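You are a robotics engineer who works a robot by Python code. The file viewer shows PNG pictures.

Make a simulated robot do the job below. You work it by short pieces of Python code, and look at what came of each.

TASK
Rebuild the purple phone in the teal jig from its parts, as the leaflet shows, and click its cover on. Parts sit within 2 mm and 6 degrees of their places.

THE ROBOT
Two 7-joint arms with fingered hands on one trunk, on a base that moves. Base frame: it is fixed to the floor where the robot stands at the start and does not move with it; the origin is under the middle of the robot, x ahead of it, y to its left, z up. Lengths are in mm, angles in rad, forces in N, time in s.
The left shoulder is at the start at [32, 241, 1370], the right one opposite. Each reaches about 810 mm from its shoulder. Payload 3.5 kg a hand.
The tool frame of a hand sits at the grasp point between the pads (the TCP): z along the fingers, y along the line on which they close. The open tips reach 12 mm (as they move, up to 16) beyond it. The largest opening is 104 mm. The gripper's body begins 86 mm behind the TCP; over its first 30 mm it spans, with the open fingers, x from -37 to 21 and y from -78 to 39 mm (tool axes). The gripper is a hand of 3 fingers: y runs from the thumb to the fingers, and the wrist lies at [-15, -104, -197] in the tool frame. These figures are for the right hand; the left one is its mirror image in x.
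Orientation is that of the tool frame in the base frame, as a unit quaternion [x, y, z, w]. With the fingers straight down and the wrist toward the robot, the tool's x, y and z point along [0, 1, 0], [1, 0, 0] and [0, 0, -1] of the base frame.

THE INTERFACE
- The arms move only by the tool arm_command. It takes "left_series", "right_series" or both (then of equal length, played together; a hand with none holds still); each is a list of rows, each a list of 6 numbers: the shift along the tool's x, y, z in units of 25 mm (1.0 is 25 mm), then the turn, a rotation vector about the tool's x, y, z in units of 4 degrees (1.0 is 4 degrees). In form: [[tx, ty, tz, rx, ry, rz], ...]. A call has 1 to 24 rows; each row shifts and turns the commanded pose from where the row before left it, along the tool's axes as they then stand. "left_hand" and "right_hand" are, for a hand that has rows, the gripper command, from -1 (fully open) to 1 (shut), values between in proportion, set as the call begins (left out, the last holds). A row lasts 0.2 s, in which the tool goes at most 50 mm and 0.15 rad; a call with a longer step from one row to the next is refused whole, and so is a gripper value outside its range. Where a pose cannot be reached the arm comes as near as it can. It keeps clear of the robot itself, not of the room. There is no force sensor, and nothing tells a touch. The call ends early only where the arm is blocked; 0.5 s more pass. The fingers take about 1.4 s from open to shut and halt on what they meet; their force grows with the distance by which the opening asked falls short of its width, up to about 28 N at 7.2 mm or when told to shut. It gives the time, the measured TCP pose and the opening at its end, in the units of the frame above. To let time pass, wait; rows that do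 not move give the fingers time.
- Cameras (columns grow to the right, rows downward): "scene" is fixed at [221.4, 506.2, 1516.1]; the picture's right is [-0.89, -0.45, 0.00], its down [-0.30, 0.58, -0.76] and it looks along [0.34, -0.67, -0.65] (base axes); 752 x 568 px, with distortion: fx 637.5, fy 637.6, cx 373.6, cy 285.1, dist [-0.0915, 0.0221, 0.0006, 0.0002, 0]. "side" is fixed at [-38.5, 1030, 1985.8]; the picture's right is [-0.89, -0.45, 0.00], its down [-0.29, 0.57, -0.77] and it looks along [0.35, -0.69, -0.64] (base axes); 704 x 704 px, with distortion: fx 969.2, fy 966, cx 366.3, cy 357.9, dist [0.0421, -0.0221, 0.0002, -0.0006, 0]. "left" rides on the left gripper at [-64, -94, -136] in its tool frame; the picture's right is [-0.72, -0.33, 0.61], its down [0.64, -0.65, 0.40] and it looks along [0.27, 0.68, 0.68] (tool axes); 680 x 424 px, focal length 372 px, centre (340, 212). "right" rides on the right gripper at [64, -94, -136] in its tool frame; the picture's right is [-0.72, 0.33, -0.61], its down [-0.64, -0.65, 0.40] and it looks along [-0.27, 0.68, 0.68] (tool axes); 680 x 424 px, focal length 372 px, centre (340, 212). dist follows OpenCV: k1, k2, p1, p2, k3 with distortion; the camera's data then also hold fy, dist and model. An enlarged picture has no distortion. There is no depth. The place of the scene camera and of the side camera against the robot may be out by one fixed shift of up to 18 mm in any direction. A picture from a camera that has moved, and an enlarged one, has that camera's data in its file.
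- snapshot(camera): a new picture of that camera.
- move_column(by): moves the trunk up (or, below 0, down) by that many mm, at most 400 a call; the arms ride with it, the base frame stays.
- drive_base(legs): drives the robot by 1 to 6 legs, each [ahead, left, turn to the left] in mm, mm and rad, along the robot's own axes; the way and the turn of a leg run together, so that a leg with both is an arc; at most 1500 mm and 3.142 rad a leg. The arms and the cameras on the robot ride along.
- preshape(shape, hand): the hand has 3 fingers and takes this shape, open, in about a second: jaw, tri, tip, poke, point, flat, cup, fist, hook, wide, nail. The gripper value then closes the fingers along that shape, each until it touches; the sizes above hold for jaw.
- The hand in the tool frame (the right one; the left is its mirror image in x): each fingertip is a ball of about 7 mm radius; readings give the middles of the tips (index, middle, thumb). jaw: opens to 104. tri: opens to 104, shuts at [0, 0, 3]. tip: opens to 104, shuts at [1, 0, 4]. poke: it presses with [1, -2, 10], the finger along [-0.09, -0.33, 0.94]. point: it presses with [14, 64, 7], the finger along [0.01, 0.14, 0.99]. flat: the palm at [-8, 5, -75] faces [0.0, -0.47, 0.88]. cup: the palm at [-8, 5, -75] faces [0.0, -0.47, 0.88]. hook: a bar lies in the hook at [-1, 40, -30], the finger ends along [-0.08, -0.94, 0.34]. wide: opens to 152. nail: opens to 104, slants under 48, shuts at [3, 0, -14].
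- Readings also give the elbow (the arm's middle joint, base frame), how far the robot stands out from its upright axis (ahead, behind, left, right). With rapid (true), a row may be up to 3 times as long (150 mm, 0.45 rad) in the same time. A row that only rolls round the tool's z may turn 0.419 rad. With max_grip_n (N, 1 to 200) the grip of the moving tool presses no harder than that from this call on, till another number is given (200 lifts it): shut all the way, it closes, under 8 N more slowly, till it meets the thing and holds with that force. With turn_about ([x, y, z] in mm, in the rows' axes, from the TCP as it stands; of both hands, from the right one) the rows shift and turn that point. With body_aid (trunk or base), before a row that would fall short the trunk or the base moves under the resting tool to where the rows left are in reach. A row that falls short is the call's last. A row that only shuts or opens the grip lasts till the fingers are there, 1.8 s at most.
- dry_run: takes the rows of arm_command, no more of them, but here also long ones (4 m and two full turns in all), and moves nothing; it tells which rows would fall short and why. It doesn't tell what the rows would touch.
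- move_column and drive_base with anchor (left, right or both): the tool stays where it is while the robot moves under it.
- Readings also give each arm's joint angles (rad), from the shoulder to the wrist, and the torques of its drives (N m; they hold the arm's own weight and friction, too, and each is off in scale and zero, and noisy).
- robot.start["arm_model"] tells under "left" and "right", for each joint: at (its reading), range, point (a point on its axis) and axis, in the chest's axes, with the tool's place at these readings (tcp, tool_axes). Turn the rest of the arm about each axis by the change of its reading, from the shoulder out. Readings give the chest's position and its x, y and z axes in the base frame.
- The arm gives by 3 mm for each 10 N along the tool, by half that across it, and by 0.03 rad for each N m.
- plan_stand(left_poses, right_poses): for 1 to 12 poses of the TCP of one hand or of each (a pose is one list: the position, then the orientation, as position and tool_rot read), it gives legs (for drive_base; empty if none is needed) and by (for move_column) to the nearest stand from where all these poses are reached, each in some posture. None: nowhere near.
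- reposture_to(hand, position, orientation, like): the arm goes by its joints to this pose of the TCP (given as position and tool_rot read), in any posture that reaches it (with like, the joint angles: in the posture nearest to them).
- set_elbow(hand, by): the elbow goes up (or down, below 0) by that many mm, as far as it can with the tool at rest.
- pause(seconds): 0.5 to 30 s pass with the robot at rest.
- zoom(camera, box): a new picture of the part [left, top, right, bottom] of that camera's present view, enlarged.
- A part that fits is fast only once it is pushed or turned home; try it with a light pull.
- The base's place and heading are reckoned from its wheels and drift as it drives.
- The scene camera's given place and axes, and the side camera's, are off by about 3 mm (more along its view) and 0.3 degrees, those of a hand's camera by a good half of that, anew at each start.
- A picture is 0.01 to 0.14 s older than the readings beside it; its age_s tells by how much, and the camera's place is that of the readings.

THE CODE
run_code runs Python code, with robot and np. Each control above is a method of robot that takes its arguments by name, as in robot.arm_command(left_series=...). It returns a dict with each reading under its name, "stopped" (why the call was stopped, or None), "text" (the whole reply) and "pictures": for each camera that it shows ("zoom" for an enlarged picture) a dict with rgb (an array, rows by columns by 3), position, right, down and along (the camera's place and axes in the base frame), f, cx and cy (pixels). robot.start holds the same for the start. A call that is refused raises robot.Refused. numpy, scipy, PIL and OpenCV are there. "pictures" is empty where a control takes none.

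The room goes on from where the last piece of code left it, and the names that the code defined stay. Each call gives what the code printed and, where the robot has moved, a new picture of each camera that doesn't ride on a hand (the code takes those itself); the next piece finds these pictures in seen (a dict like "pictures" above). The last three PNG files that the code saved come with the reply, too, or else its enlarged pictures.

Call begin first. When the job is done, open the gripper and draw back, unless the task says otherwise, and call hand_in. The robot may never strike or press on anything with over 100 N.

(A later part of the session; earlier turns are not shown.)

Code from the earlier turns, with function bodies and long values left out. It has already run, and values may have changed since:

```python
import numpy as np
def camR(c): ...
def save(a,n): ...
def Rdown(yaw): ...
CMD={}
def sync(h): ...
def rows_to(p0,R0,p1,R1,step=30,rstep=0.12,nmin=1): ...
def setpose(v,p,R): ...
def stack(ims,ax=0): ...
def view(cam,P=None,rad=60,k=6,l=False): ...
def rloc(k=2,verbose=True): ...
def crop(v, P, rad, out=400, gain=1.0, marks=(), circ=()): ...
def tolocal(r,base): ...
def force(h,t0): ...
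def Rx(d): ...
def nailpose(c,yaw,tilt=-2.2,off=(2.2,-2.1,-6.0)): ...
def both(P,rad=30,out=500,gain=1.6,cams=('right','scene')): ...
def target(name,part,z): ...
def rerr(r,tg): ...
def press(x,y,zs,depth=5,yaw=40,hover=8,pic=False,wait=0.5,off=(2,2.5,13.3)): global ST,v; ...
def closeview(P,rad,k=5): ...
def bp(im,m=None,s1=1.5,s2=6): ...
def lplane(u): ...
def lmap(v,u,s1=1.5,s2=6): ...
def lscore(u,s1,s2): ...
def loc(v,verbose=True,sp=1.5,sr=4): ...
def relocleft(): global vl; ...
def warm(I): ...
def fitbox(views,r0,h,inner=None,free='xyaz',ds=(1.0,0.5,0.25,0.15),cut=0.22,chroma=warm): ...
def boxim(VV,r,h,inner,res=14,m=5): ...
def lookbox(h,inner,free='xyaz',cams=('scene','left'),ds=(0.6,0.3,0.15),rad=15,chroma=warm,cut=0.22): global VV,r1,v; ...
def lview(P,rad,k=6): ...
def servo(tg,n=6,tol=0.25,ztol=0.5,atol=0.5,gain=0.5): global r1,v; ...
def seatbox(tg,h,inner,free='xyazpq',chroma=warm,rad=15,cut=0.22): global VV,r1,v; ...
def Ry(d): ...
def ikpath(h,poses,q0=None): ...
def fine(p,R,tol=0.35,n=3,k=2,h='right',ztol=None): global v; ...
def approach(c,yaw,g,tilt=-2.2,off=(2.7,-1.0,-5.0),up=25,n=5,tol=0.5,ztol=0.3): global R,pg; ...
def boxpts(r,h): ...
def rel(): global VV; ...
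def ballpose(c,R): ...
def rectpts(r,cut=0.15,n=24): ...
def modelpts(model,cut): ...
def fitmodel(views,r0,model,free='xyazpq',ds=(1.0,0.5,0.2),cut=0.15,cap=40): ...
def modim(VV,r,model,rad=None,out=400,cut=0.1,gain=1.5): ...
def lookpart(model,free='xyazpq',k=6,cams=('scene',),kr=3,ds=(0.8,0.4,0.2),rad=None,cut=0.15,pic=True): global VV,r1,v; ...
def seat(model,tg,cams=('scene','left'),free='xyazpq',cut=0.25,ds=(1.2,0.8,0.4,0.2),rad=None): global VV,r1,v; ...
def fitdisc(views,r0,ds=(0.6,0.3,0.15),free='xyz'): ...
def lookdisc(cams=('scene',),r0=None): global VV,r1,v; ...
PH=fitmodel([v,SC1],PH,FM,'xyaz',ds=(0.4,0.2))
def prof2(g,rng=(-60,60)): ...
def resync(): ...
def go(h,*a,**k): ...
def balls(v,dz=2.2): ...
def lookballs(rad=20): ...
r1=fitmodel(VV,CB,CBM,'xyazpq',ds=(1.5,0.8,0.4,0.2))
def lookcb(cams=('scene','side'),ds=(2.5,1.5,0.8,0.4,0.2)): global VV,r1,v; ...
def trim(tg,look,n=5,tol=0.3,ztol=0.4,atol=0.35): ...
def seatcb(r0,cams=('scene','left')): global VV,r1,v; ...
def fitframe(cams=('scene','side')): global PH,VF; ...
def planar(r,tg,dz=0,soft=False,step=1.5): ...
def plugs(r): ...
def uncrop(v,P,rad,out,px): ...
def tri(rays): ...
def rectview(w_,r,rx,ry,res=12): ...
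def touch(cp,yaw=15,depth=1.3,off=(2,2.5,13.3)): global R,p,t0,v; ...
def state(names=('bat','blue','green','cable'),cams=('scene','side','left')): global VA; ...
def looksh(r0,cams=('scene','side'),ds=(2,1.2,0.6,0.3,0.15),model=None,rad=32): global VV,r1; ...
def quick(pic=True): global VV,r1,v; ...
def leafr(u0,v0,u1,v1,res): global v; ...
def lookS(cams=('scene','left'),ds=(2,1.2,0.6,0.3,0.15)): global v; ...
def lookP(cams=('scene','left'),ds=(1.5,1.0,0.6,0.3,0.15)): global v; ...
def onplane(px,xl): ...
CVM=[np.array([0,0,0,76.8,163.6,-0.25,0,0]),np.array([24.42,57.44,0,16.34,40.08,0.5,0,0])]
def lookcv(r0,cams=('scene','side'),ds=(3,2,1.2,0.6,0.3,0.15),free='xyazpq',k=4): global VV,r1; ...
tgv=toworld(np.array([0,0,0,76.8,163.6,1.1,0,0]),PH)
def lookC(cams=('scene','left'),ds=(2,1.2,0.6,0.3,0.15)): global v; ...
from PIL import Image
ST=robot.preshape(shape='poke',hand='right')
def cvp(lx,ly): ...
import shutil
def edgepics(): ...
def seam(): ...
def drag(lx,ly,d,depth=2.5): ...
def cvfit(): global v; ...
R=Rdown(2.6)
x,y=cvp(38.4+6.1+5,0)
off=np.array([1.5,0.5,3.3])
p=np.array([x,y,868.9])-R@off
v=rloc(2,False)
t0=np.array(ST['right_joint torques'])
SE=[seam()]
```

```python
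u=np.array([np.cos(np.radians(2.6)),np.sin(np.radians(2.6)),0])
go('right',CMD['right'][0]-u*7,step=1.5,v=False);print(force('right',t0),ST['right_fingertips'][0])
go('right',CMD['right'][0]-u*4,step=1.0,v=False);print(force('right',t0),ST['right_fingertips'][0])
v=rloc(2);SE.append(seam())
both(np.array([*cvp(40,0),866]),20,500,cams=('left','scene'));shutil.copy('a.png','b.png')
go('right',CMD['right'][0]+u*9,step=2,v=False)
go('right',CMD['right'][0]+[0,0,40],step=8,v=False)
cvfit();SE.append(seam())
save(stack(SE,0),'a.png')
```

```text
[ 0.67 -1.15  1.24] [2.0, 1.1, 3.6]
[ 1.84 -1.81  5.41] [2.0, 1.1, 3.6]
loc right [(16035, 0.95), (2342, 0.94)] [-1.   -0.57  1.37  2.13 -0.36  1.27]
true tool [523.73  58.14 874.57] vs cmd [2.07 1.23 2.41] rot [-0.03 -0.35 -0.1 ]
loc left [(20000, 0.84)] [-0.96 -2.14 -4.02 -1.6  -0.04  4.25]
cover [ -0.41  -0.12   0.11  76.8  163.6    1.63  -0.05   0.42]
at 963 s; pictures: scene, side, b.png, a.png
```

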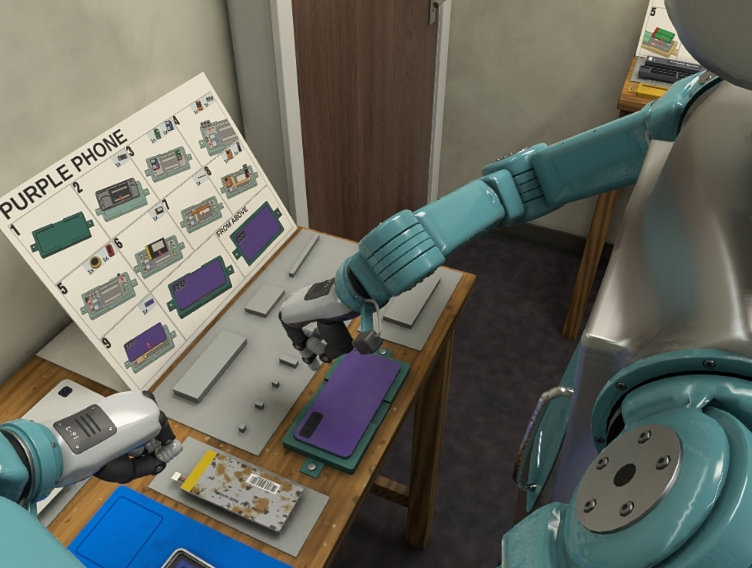

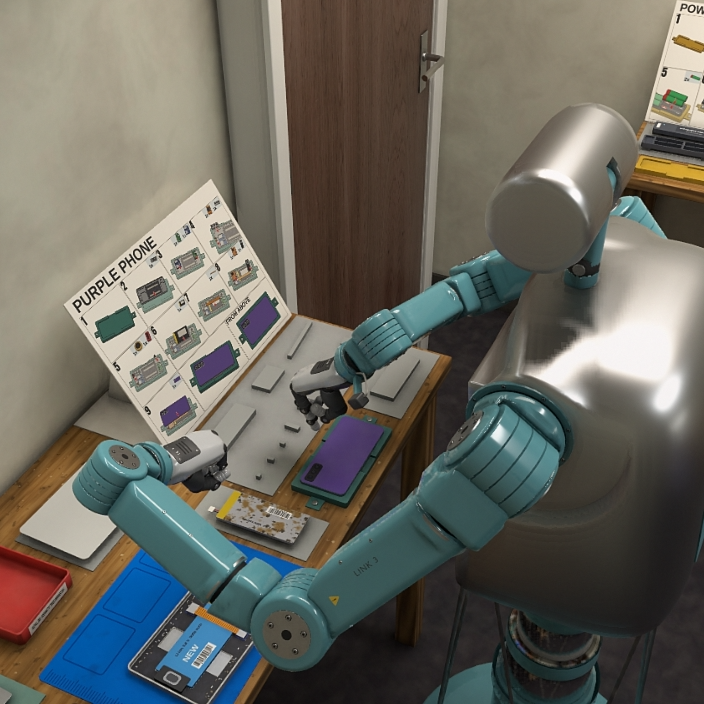

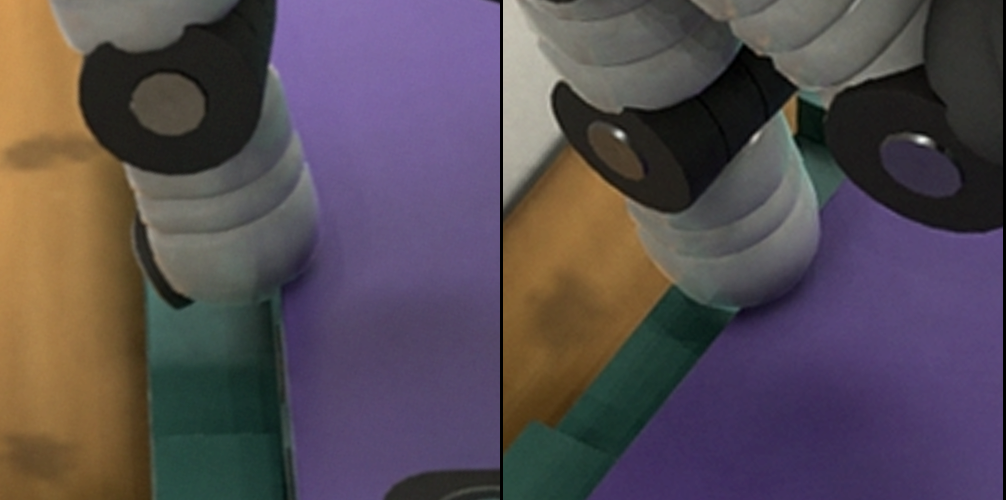

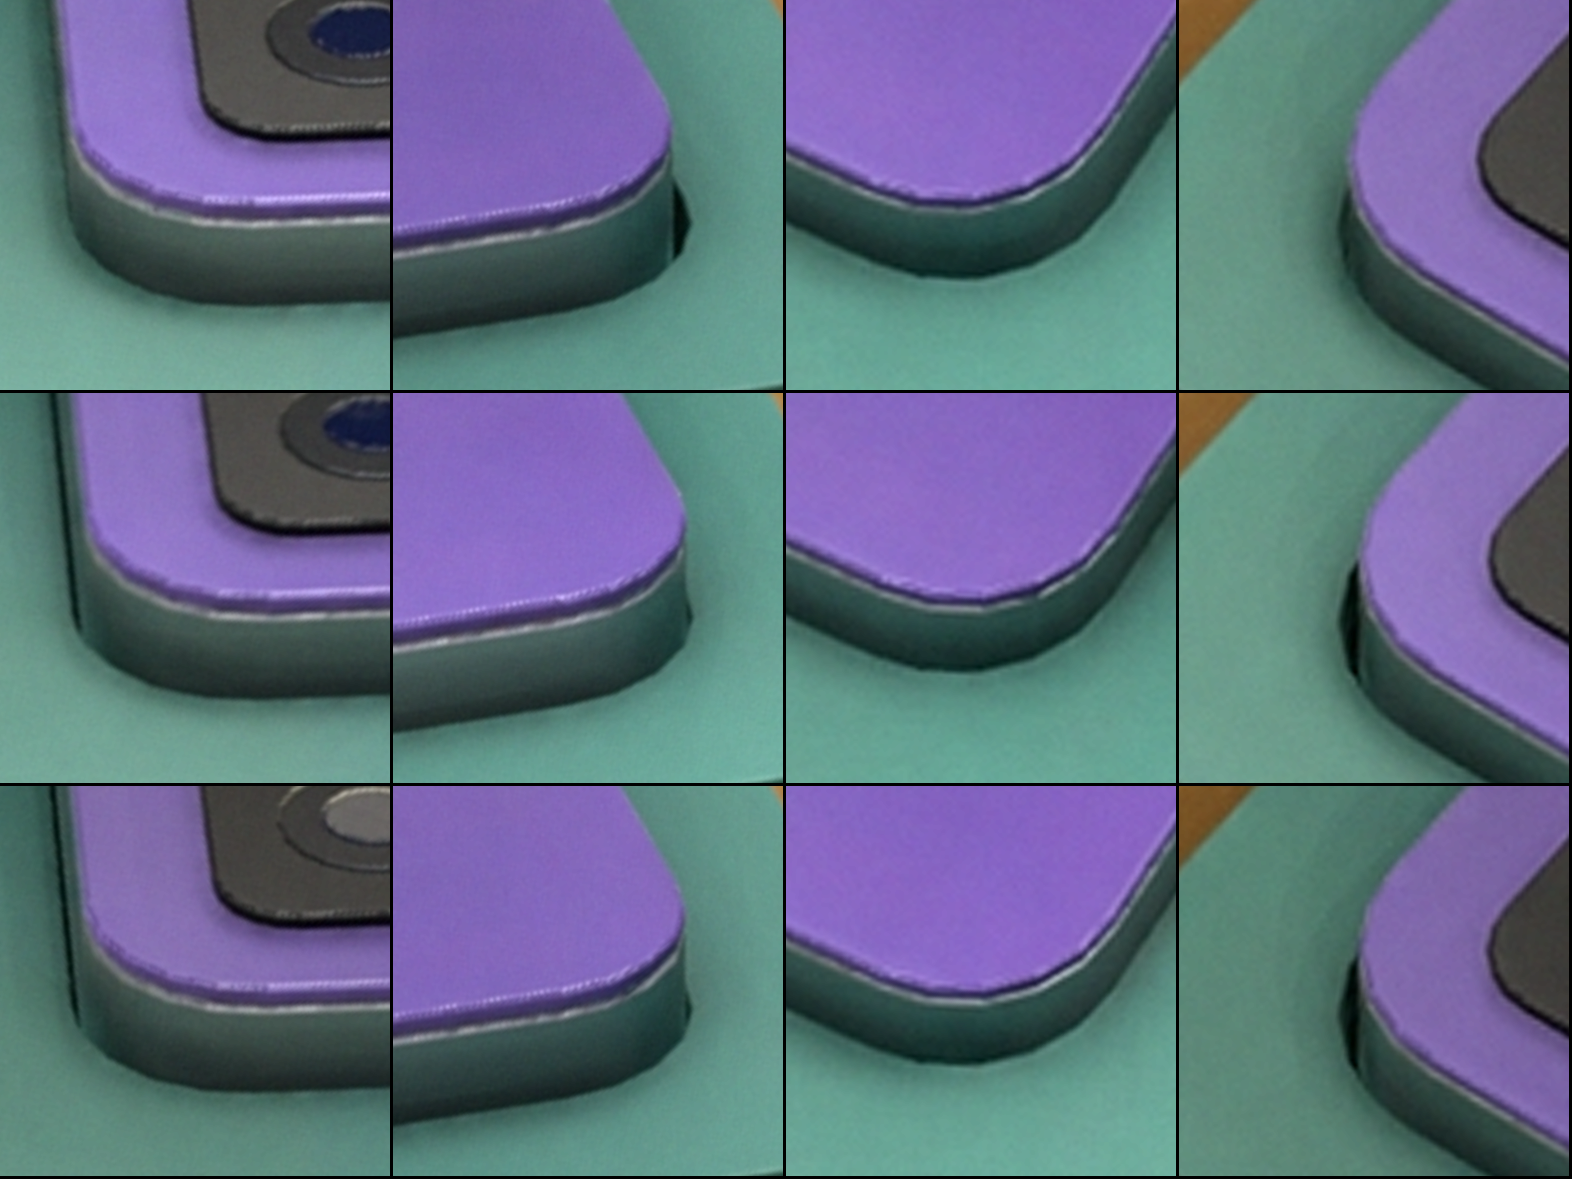

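```python
for lx,ly,d in [(26,26,10),(-26,68,10),(-26,-68,10),(26,-68,10),(0,0,14)]:
    x,y=cvp(lx,ly)
    press(x,y,865.5,depth=d,yaw=15)
go('right',CMD['right'][0]+[0,0,30],step=10,v=False)
cvfit()
shutil.copy('a.png','b.png')
save(seam(),'a.png')
```

```text
press at 508.5101187638932 85.44912270703728 tool-contact [ 1.67  1.04 -0.91] F [ 1.9  -1.03 16.79] [1.6, -2.6, 2.0]
press at 454.67535959137854 125.07006041473599 tool-contact [ 3.54 -0.69 -1.63] F [ 2.63 -3.18 15.4 ] [3.1, -2.8, 1.7]
press at 460.78656660224664 -10.792565604601322 tool-contact [ 1.24 -0.52 -1.06] F [-1.88 -4.67 17.85] [3.0, -1.3, 1.9]
press at 512.7340412566991 -8.455927629857626 tool-contact [ 2.68 -0.21 -0.95] F [ 0.34 -3.23 18.  ] [3.0, -3.1, 2.1]
press at 483.70470042403883 58.30706639243918 tool-contact [ 3.07  0.99 -1.51] F [ 1.78 -4.74 26.55] [2.8, -2.8, 2.4]
cover [ -0.03   0.39   0.17  76.8  163.6    1.6   -0.07   0.26]
at 999 s; pictures: scene, side, b.png, a.png
```

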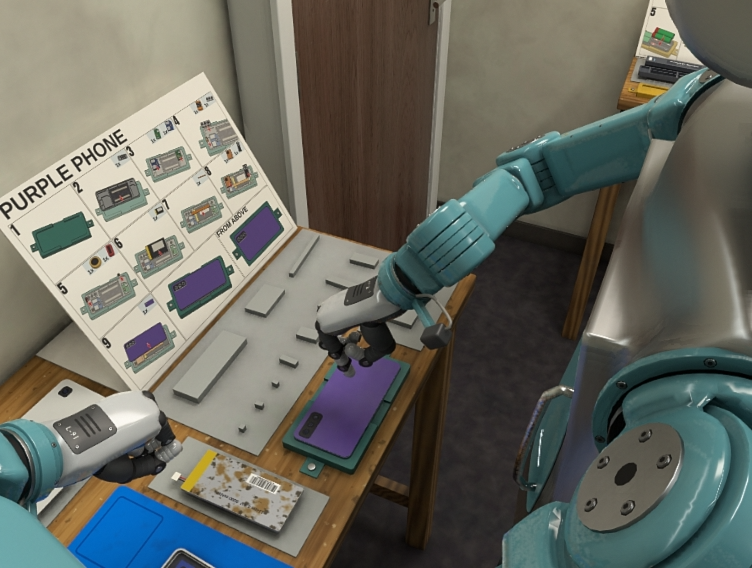

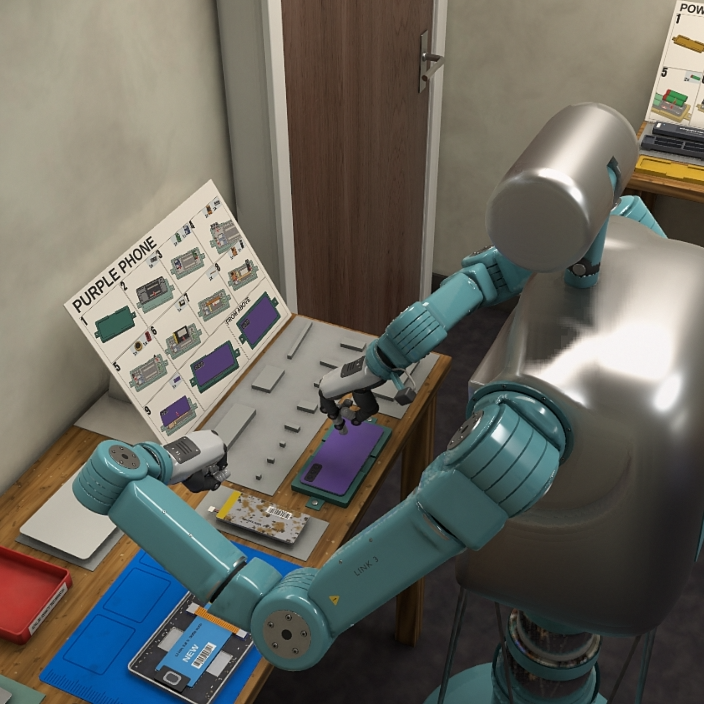

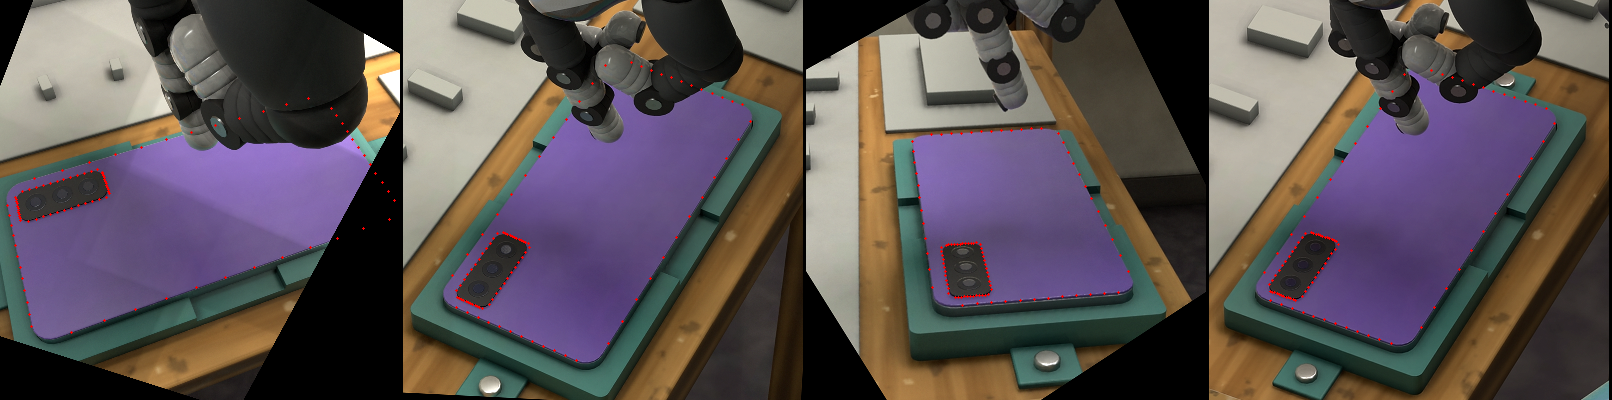

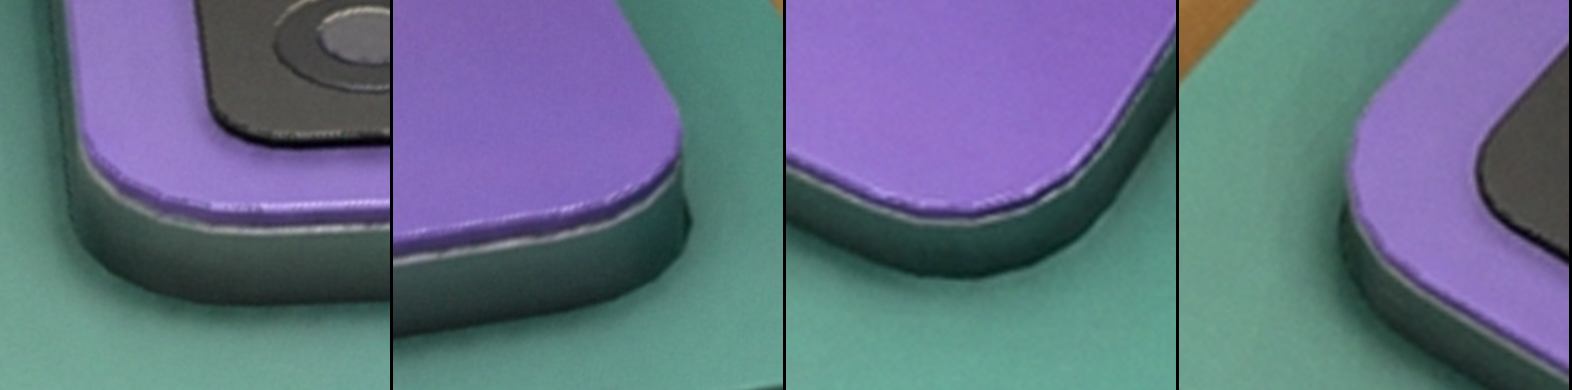

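```python
go('right',CMD['right'][0]+[0,0,30],step=15,v=False)
go('right',[455,-120,945],Rdown(15),step=25,v=True)
ST=robot.preshape(shape='jaw',hand='right')
go('right',g=-1,nmin=3,v=False)
v=rloc(3)
ims=[]
for lx,ly in [(34,-80),(0,-82),(-34,-80),(-38,-45)]:
    P=np.array([*cvp(lx,ly),864.5]);w_=view('right',P,14,6);setpose(w_,v['position'],camR(v))
    ims.append(crop(w_,P,10,390,2.0))
save(stack(ims,1),'a.png')
P=np.array([483.7,58.3,865.])
save(stack([crop(view('scene',P,110),P,105,700,1.5),crop(view('side',P,110),P,105,700,1.5)],1),'b.png')
print(v['position'],ST['right_grip_width'])
```

```text
right p [ 456.7 -119.6  944.9] err [ 1.7  0.4 -0.1] rerr [0.   0.   0.11] w 0.0 elb [253.2, -418.0, 1150.3] chz 1251.6 stop None
loc right [(20000, 0.94), (6000, 0.97)] [-0.12  0.17 -0.14  0.77  0.53  1.64]
true tool [ 456.57 -119.05  944.67] vs cmd [ 1.57  0.95 -0.33] rot [0.04 0.03 0.05]
[ 347.68  -80.14 1079.52] 98.1
at 1005 s; pictures: scene, side, a.png, b.png
```

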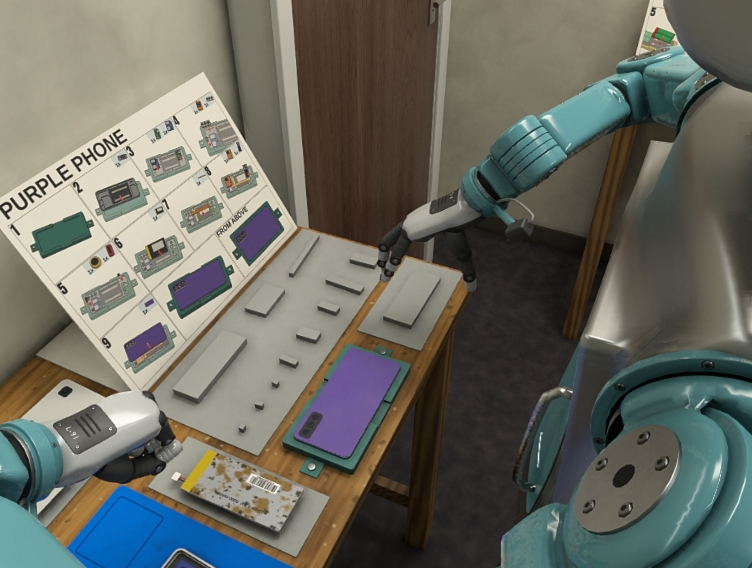

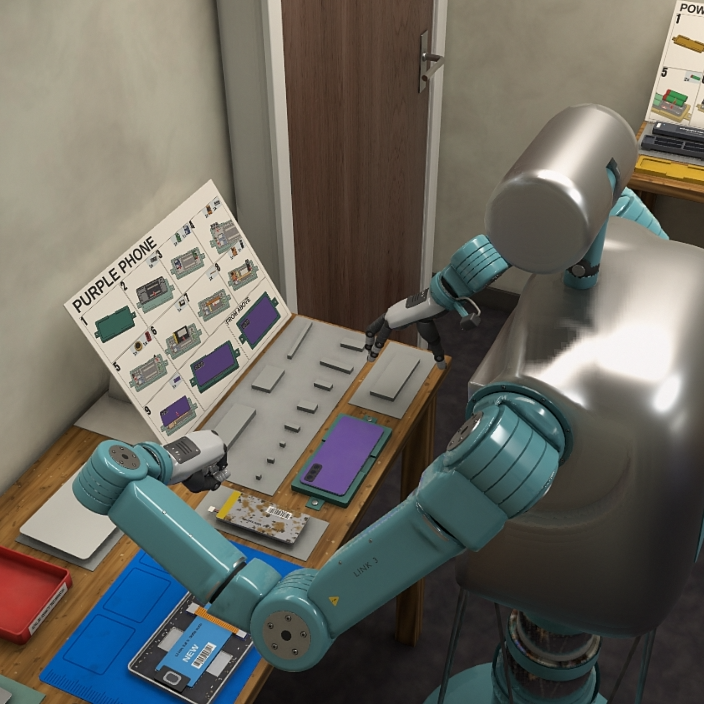

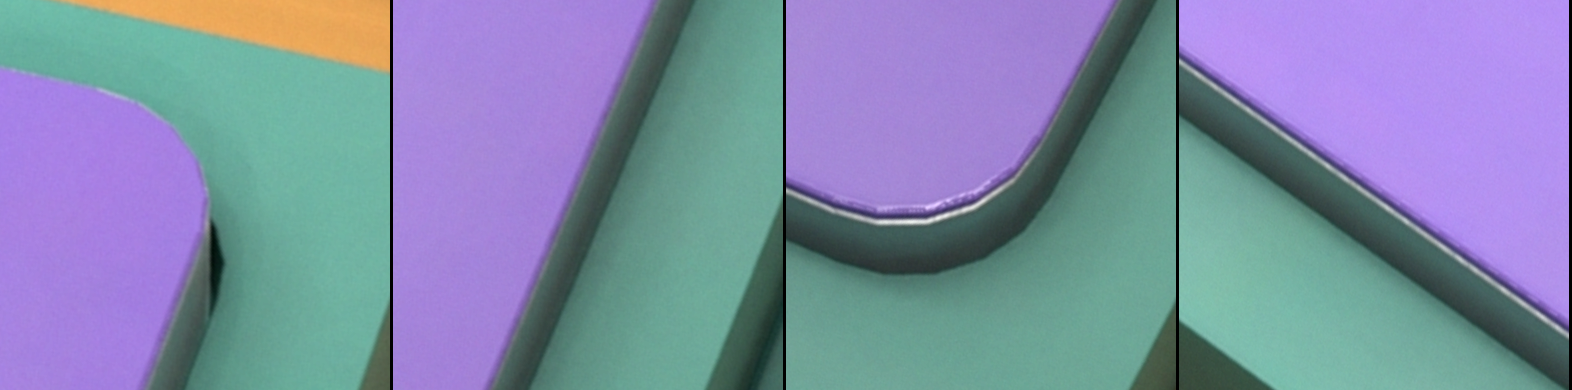

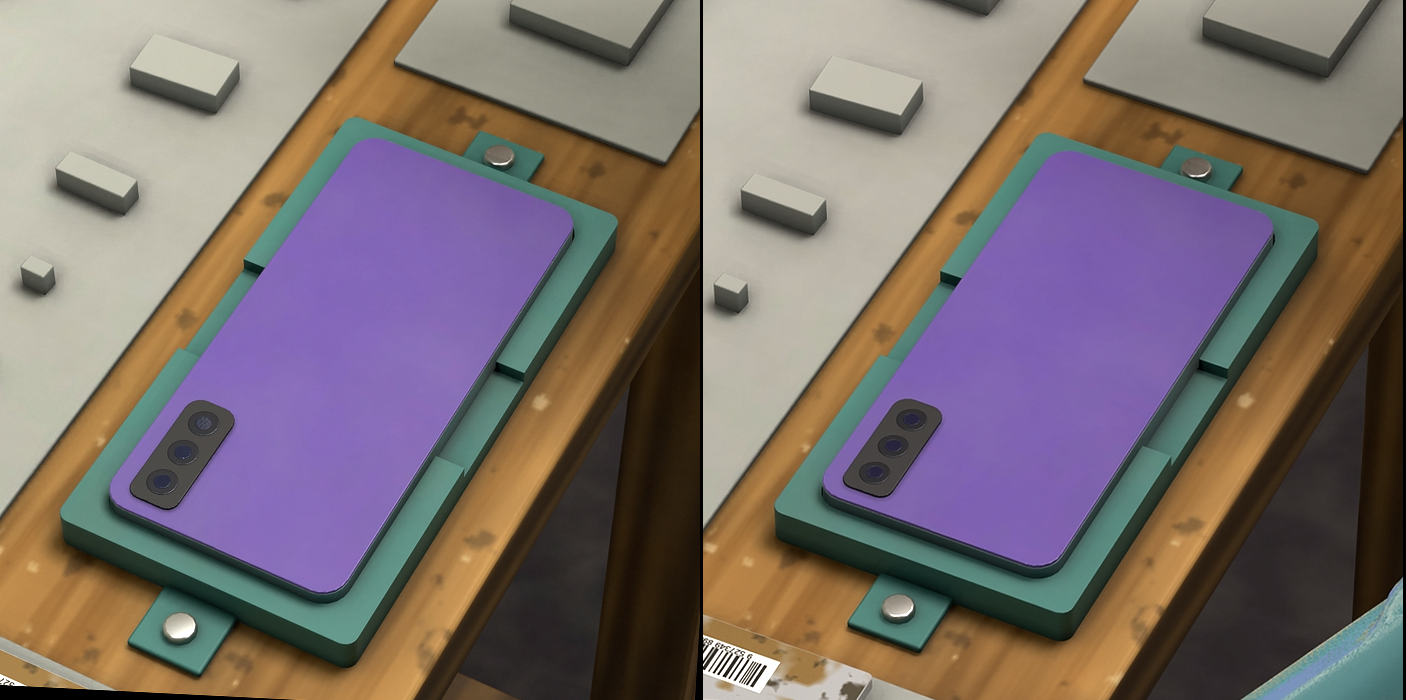

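```python
go('left',CMD['left'][0]+[-60,20,70],step=20,v=True)
ST=robot.preshape(shape='jaw',hand='left')
go('left',g=-1,nmin=3,v=False)
go('right',CMD['right'][0]+[0,-20,70],step=20,v=True)
ST=robot.pause(seconds=2)
s1=robot.snapshot(camera='scene')['pictures']['scene']['rgb'];s0=robot.start['pictures']['scene']['rgb']
d1=robot.snapshot(camera='side')['pictures']['side']['rgb'];d0=robot.start['pictures']['side']['rgb']
save(stack([s0,s1],1),'a.png');save(stack([d0,d1],1),'b.png')
print(ST['left_grip_width'],ST['right_grip_width'],ST['left_position'],ST['right_position'])
```

```text
left p [ 516.7  306.3 1053.3] err [ 0.13  1.11 -0.65] rerr [ 0.16 -0.17  0.06] w 96.3 elb [290.8, 521.4, 1062.6] chz 1253.7 stop None
right p [ 456.7 -119.5  944.9] err [  1.7  20.5 -70.1] rerr [ 0.    0.   -0.05] w 98.1 elb [255.1, -419.5, 1151.0] chz 1253.6 stop None
96.2 98.1 [516.7, 304.2, 1054.6] [456.7, -119.5, 944.9]
at 1012 s; pictures: scene, side, a.png, b.png
```

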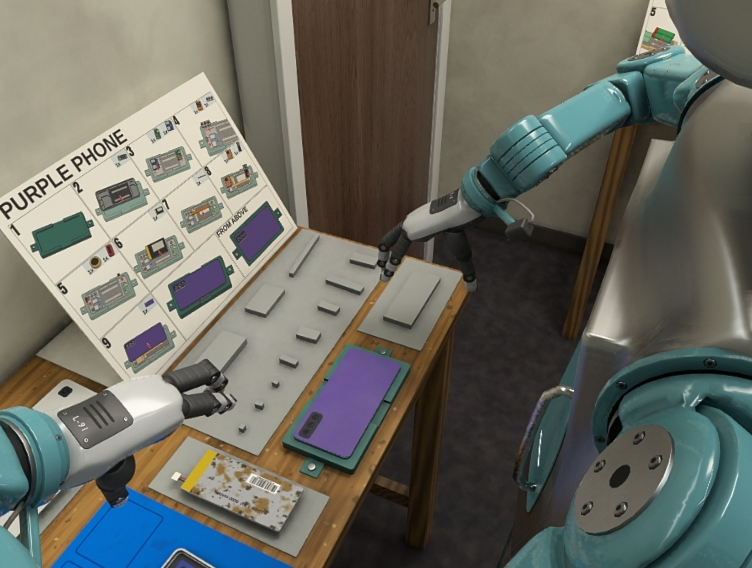

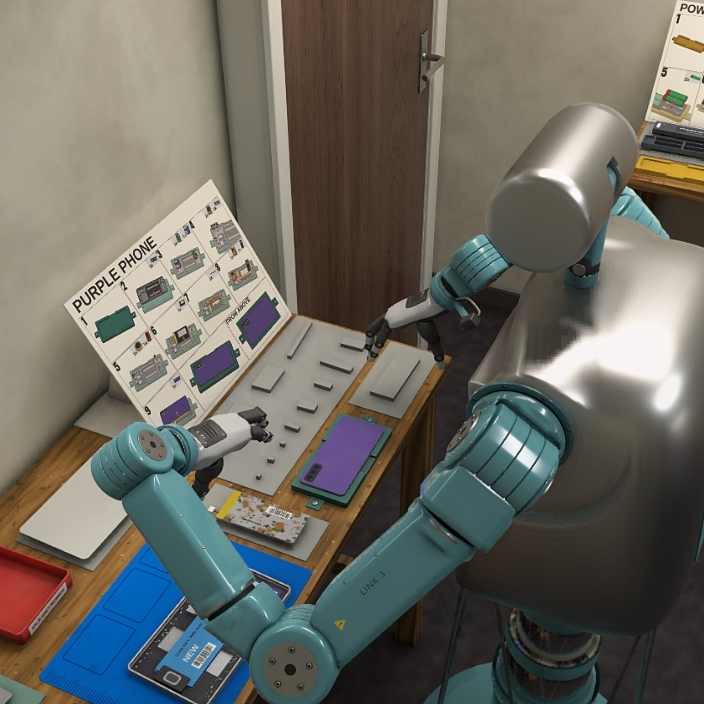

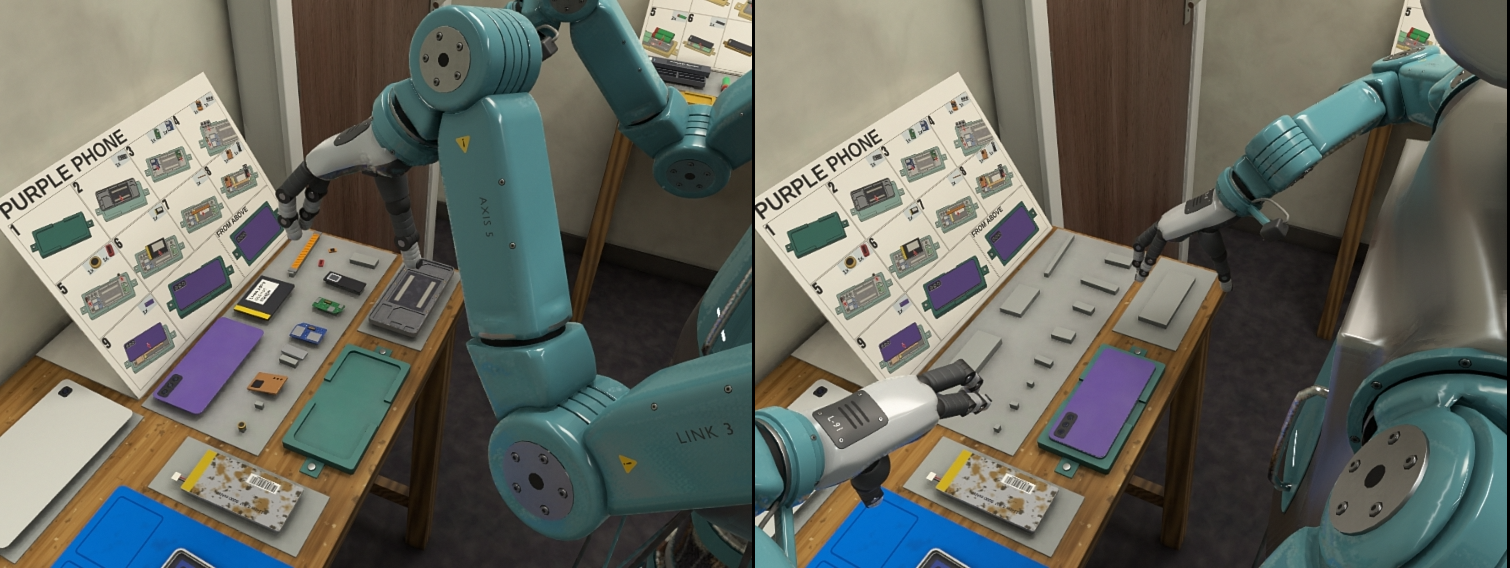

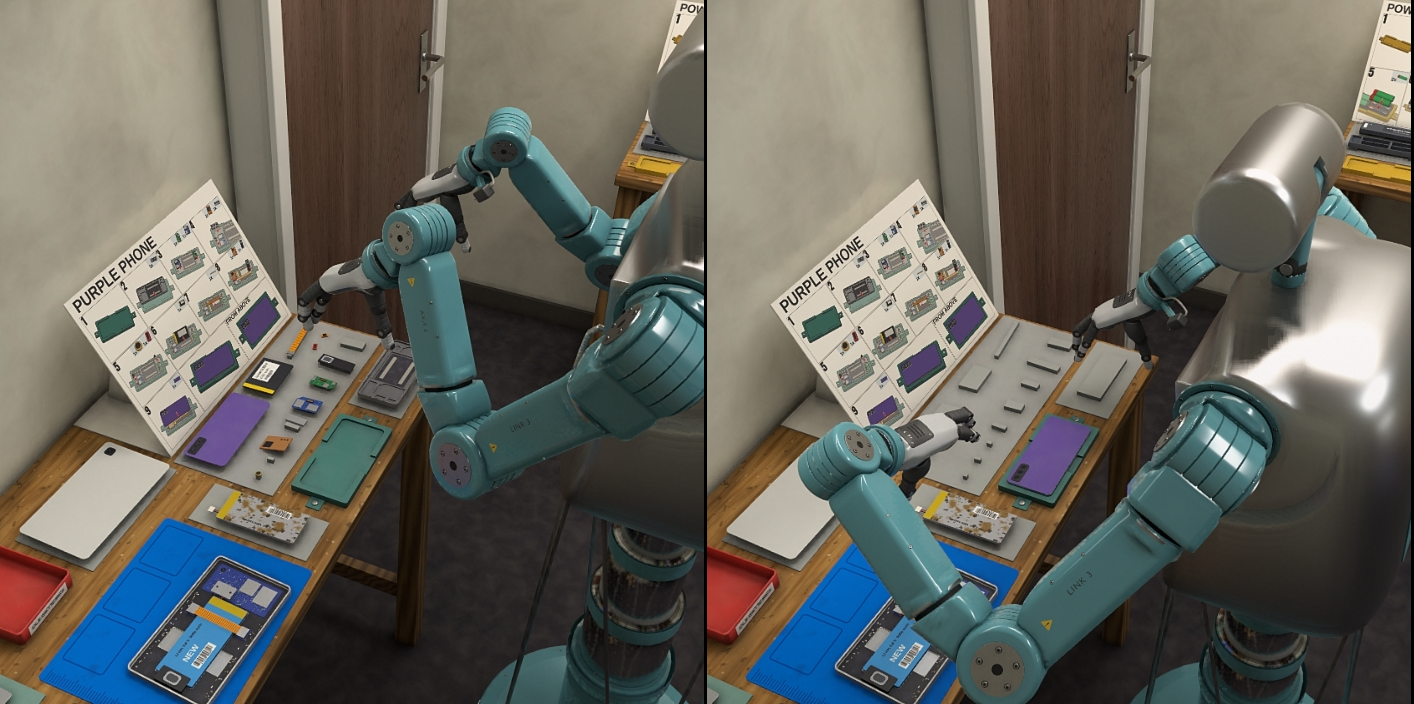

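```python
sync('right')
p0,R0=CMD['right']
d=robot.dry_run(right_series=rows_to(p0,R0,p0+[0,-20,70],R0,20,0.12,1));print(d['text'][:900])
d=robot.dry_run(right_series=rows_to(p0,R0,p0+[20,20,70],R0,20,0.12,1));print(d['text'][:900])
print(ST['right_joint angles'])
box=(130,215,470,470)
a=Image.fromarray(s0).crop(box).resize((816,612),Image.LANCZOS);b=Image.fromarray(robot.zoom(camera='scene',box=list(box))['pictures']['zoom']['rgb']).resize((816,612),Image.LANCZOS)
save(stack([np.array(a),np.array(b)],1),'a.png')
```

```text
right hand would fall short: row 1, 2, 3, 4 (row 1: joint 4 at its end (1 is at the shoulder); short by 16.0 mm and 0.0 rad; the last pose is in reach with the trunk moved by 50.0 mm; with body_aid the robot looks for a place from which the rows are in reach)
right fingertips at the last pose, as now bent (base frame): [[511.0, -119.0, 1011.0], [516.0, -135.0, 1010.0], [399.0, -154.0, 1013.0]]
right hand would fall short: row 1, 3 (row 1: joint 4 at its end (1 is at the shoulder); short by 10.0 mm and 0.0 rad; the last pose is in reach with the trunk moved by 50.0 mm; with body_aid the robot looks for a place from which the rows are in reach)
right fingertips at the last pose, as now bent (base frame): [[531.0, -79.0, 1011.0], [536.0, -95.0, 1010.0], [419.0, -114.0, 1012.0]]
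[0.81, 1.176, -1.168, 2.51, 0.504, -1.251, 1.098]
at 1015 s; pictures: scene, side, a.png
```

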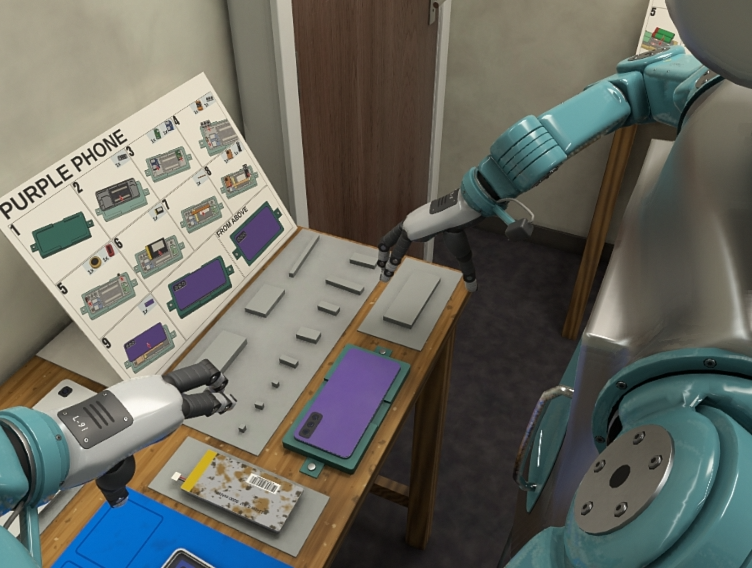

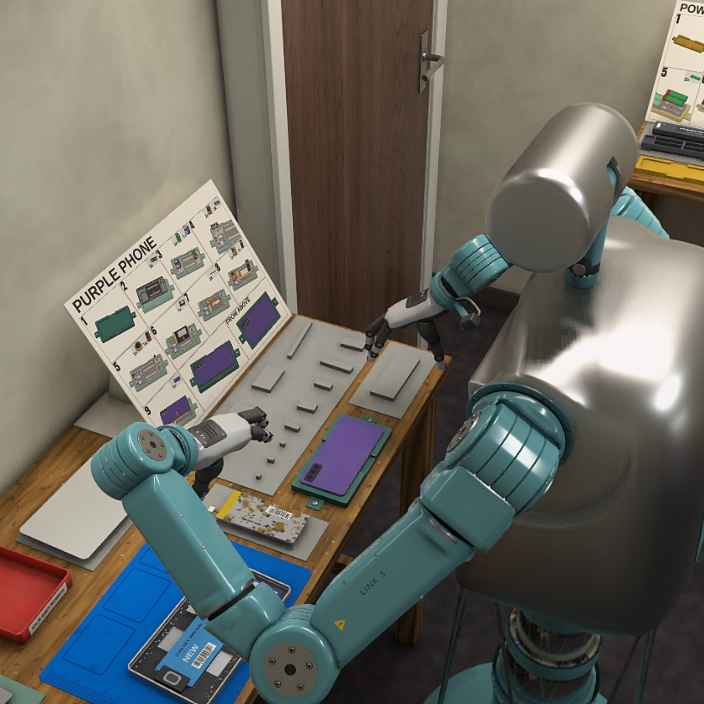

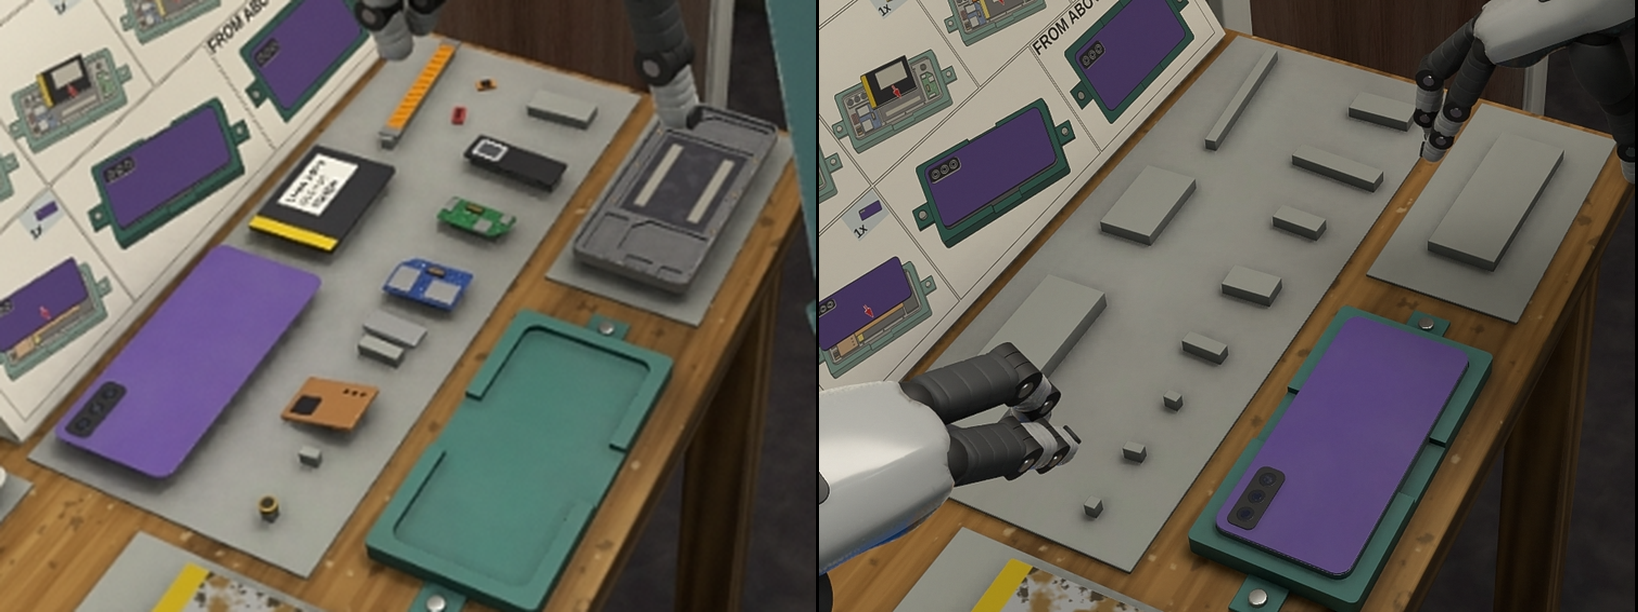

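```python
ST=robot.move_column(by=80);print(ST['stopped'],ST['left_position'],ST['right_position'],ST['left_grip_width'],ST['right_grip_width'])
ST=robot.pause(seconds=2)
P=np.array([483.7,58.3,865.])
VV=[view('scene',P,110),view('side',P,110)]
r1=fitmodel(VV,tgv,CVM,'xya',ds=(2,1.2,0.6,0.3),cut=0.12);print(tolocal(r1,PH))
save(stack([crop(w_,P,105,700,1.5) for w_ in VV],1),'a.png')
```

```text
None [517.3, 307.7, 1132.4] [456.5, -120.0, 1023.0] 96.2 98.1
[  0.13   0.15   0.26  76.8  163.6    1.1    0.     0.  ]
at 1025 s; pictures: scene, side, a.png
```

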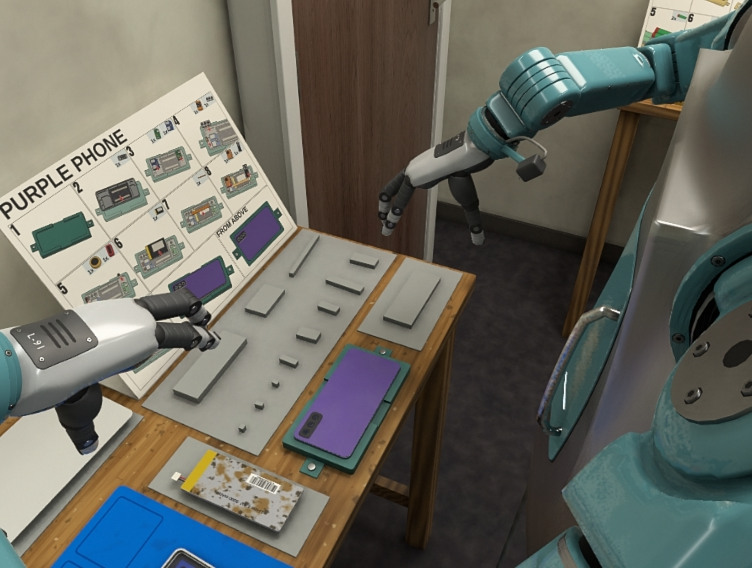

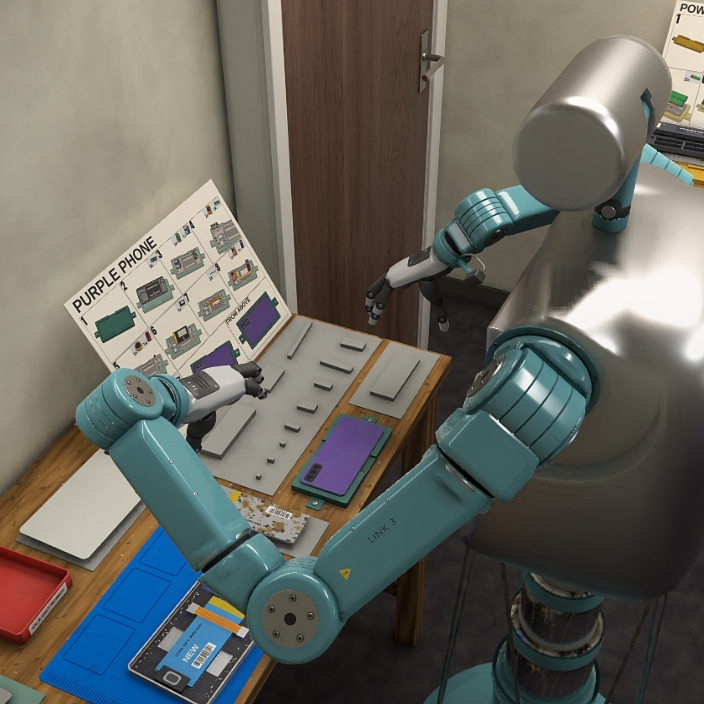

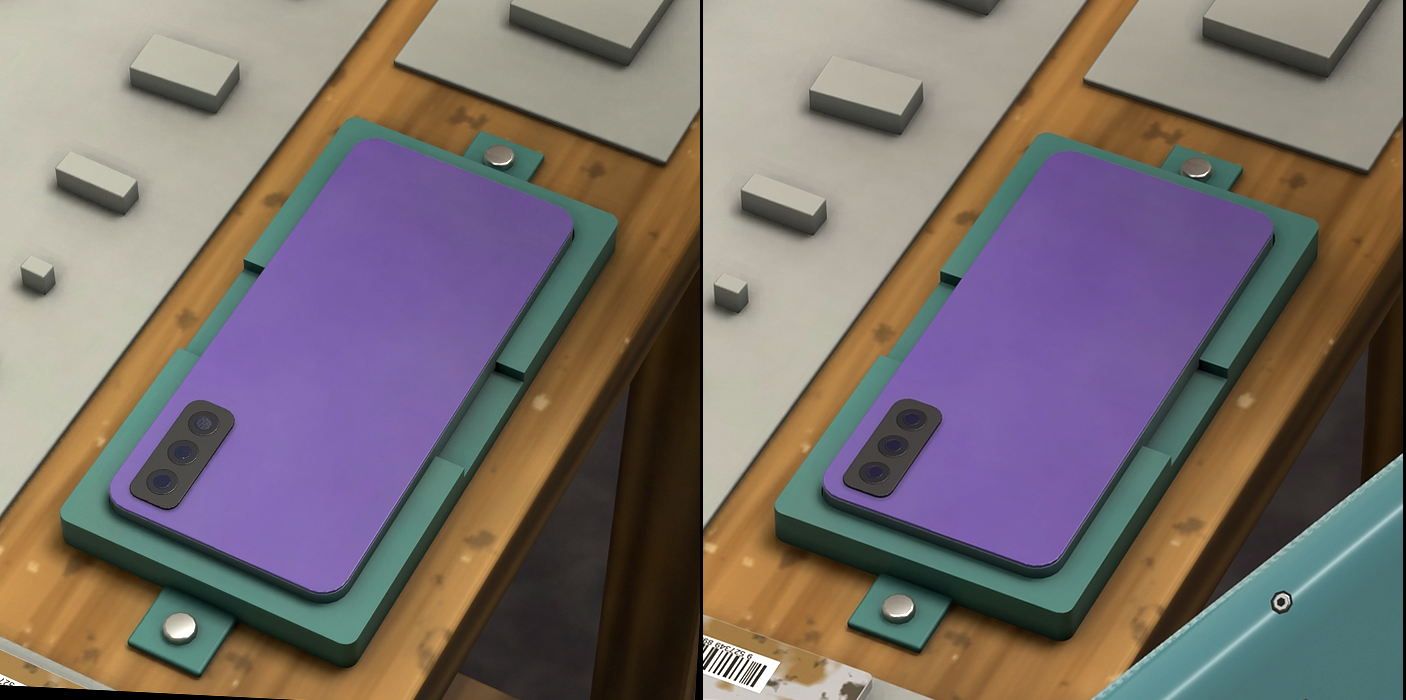

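Request:
hand_in()

```text
Handed in.
```

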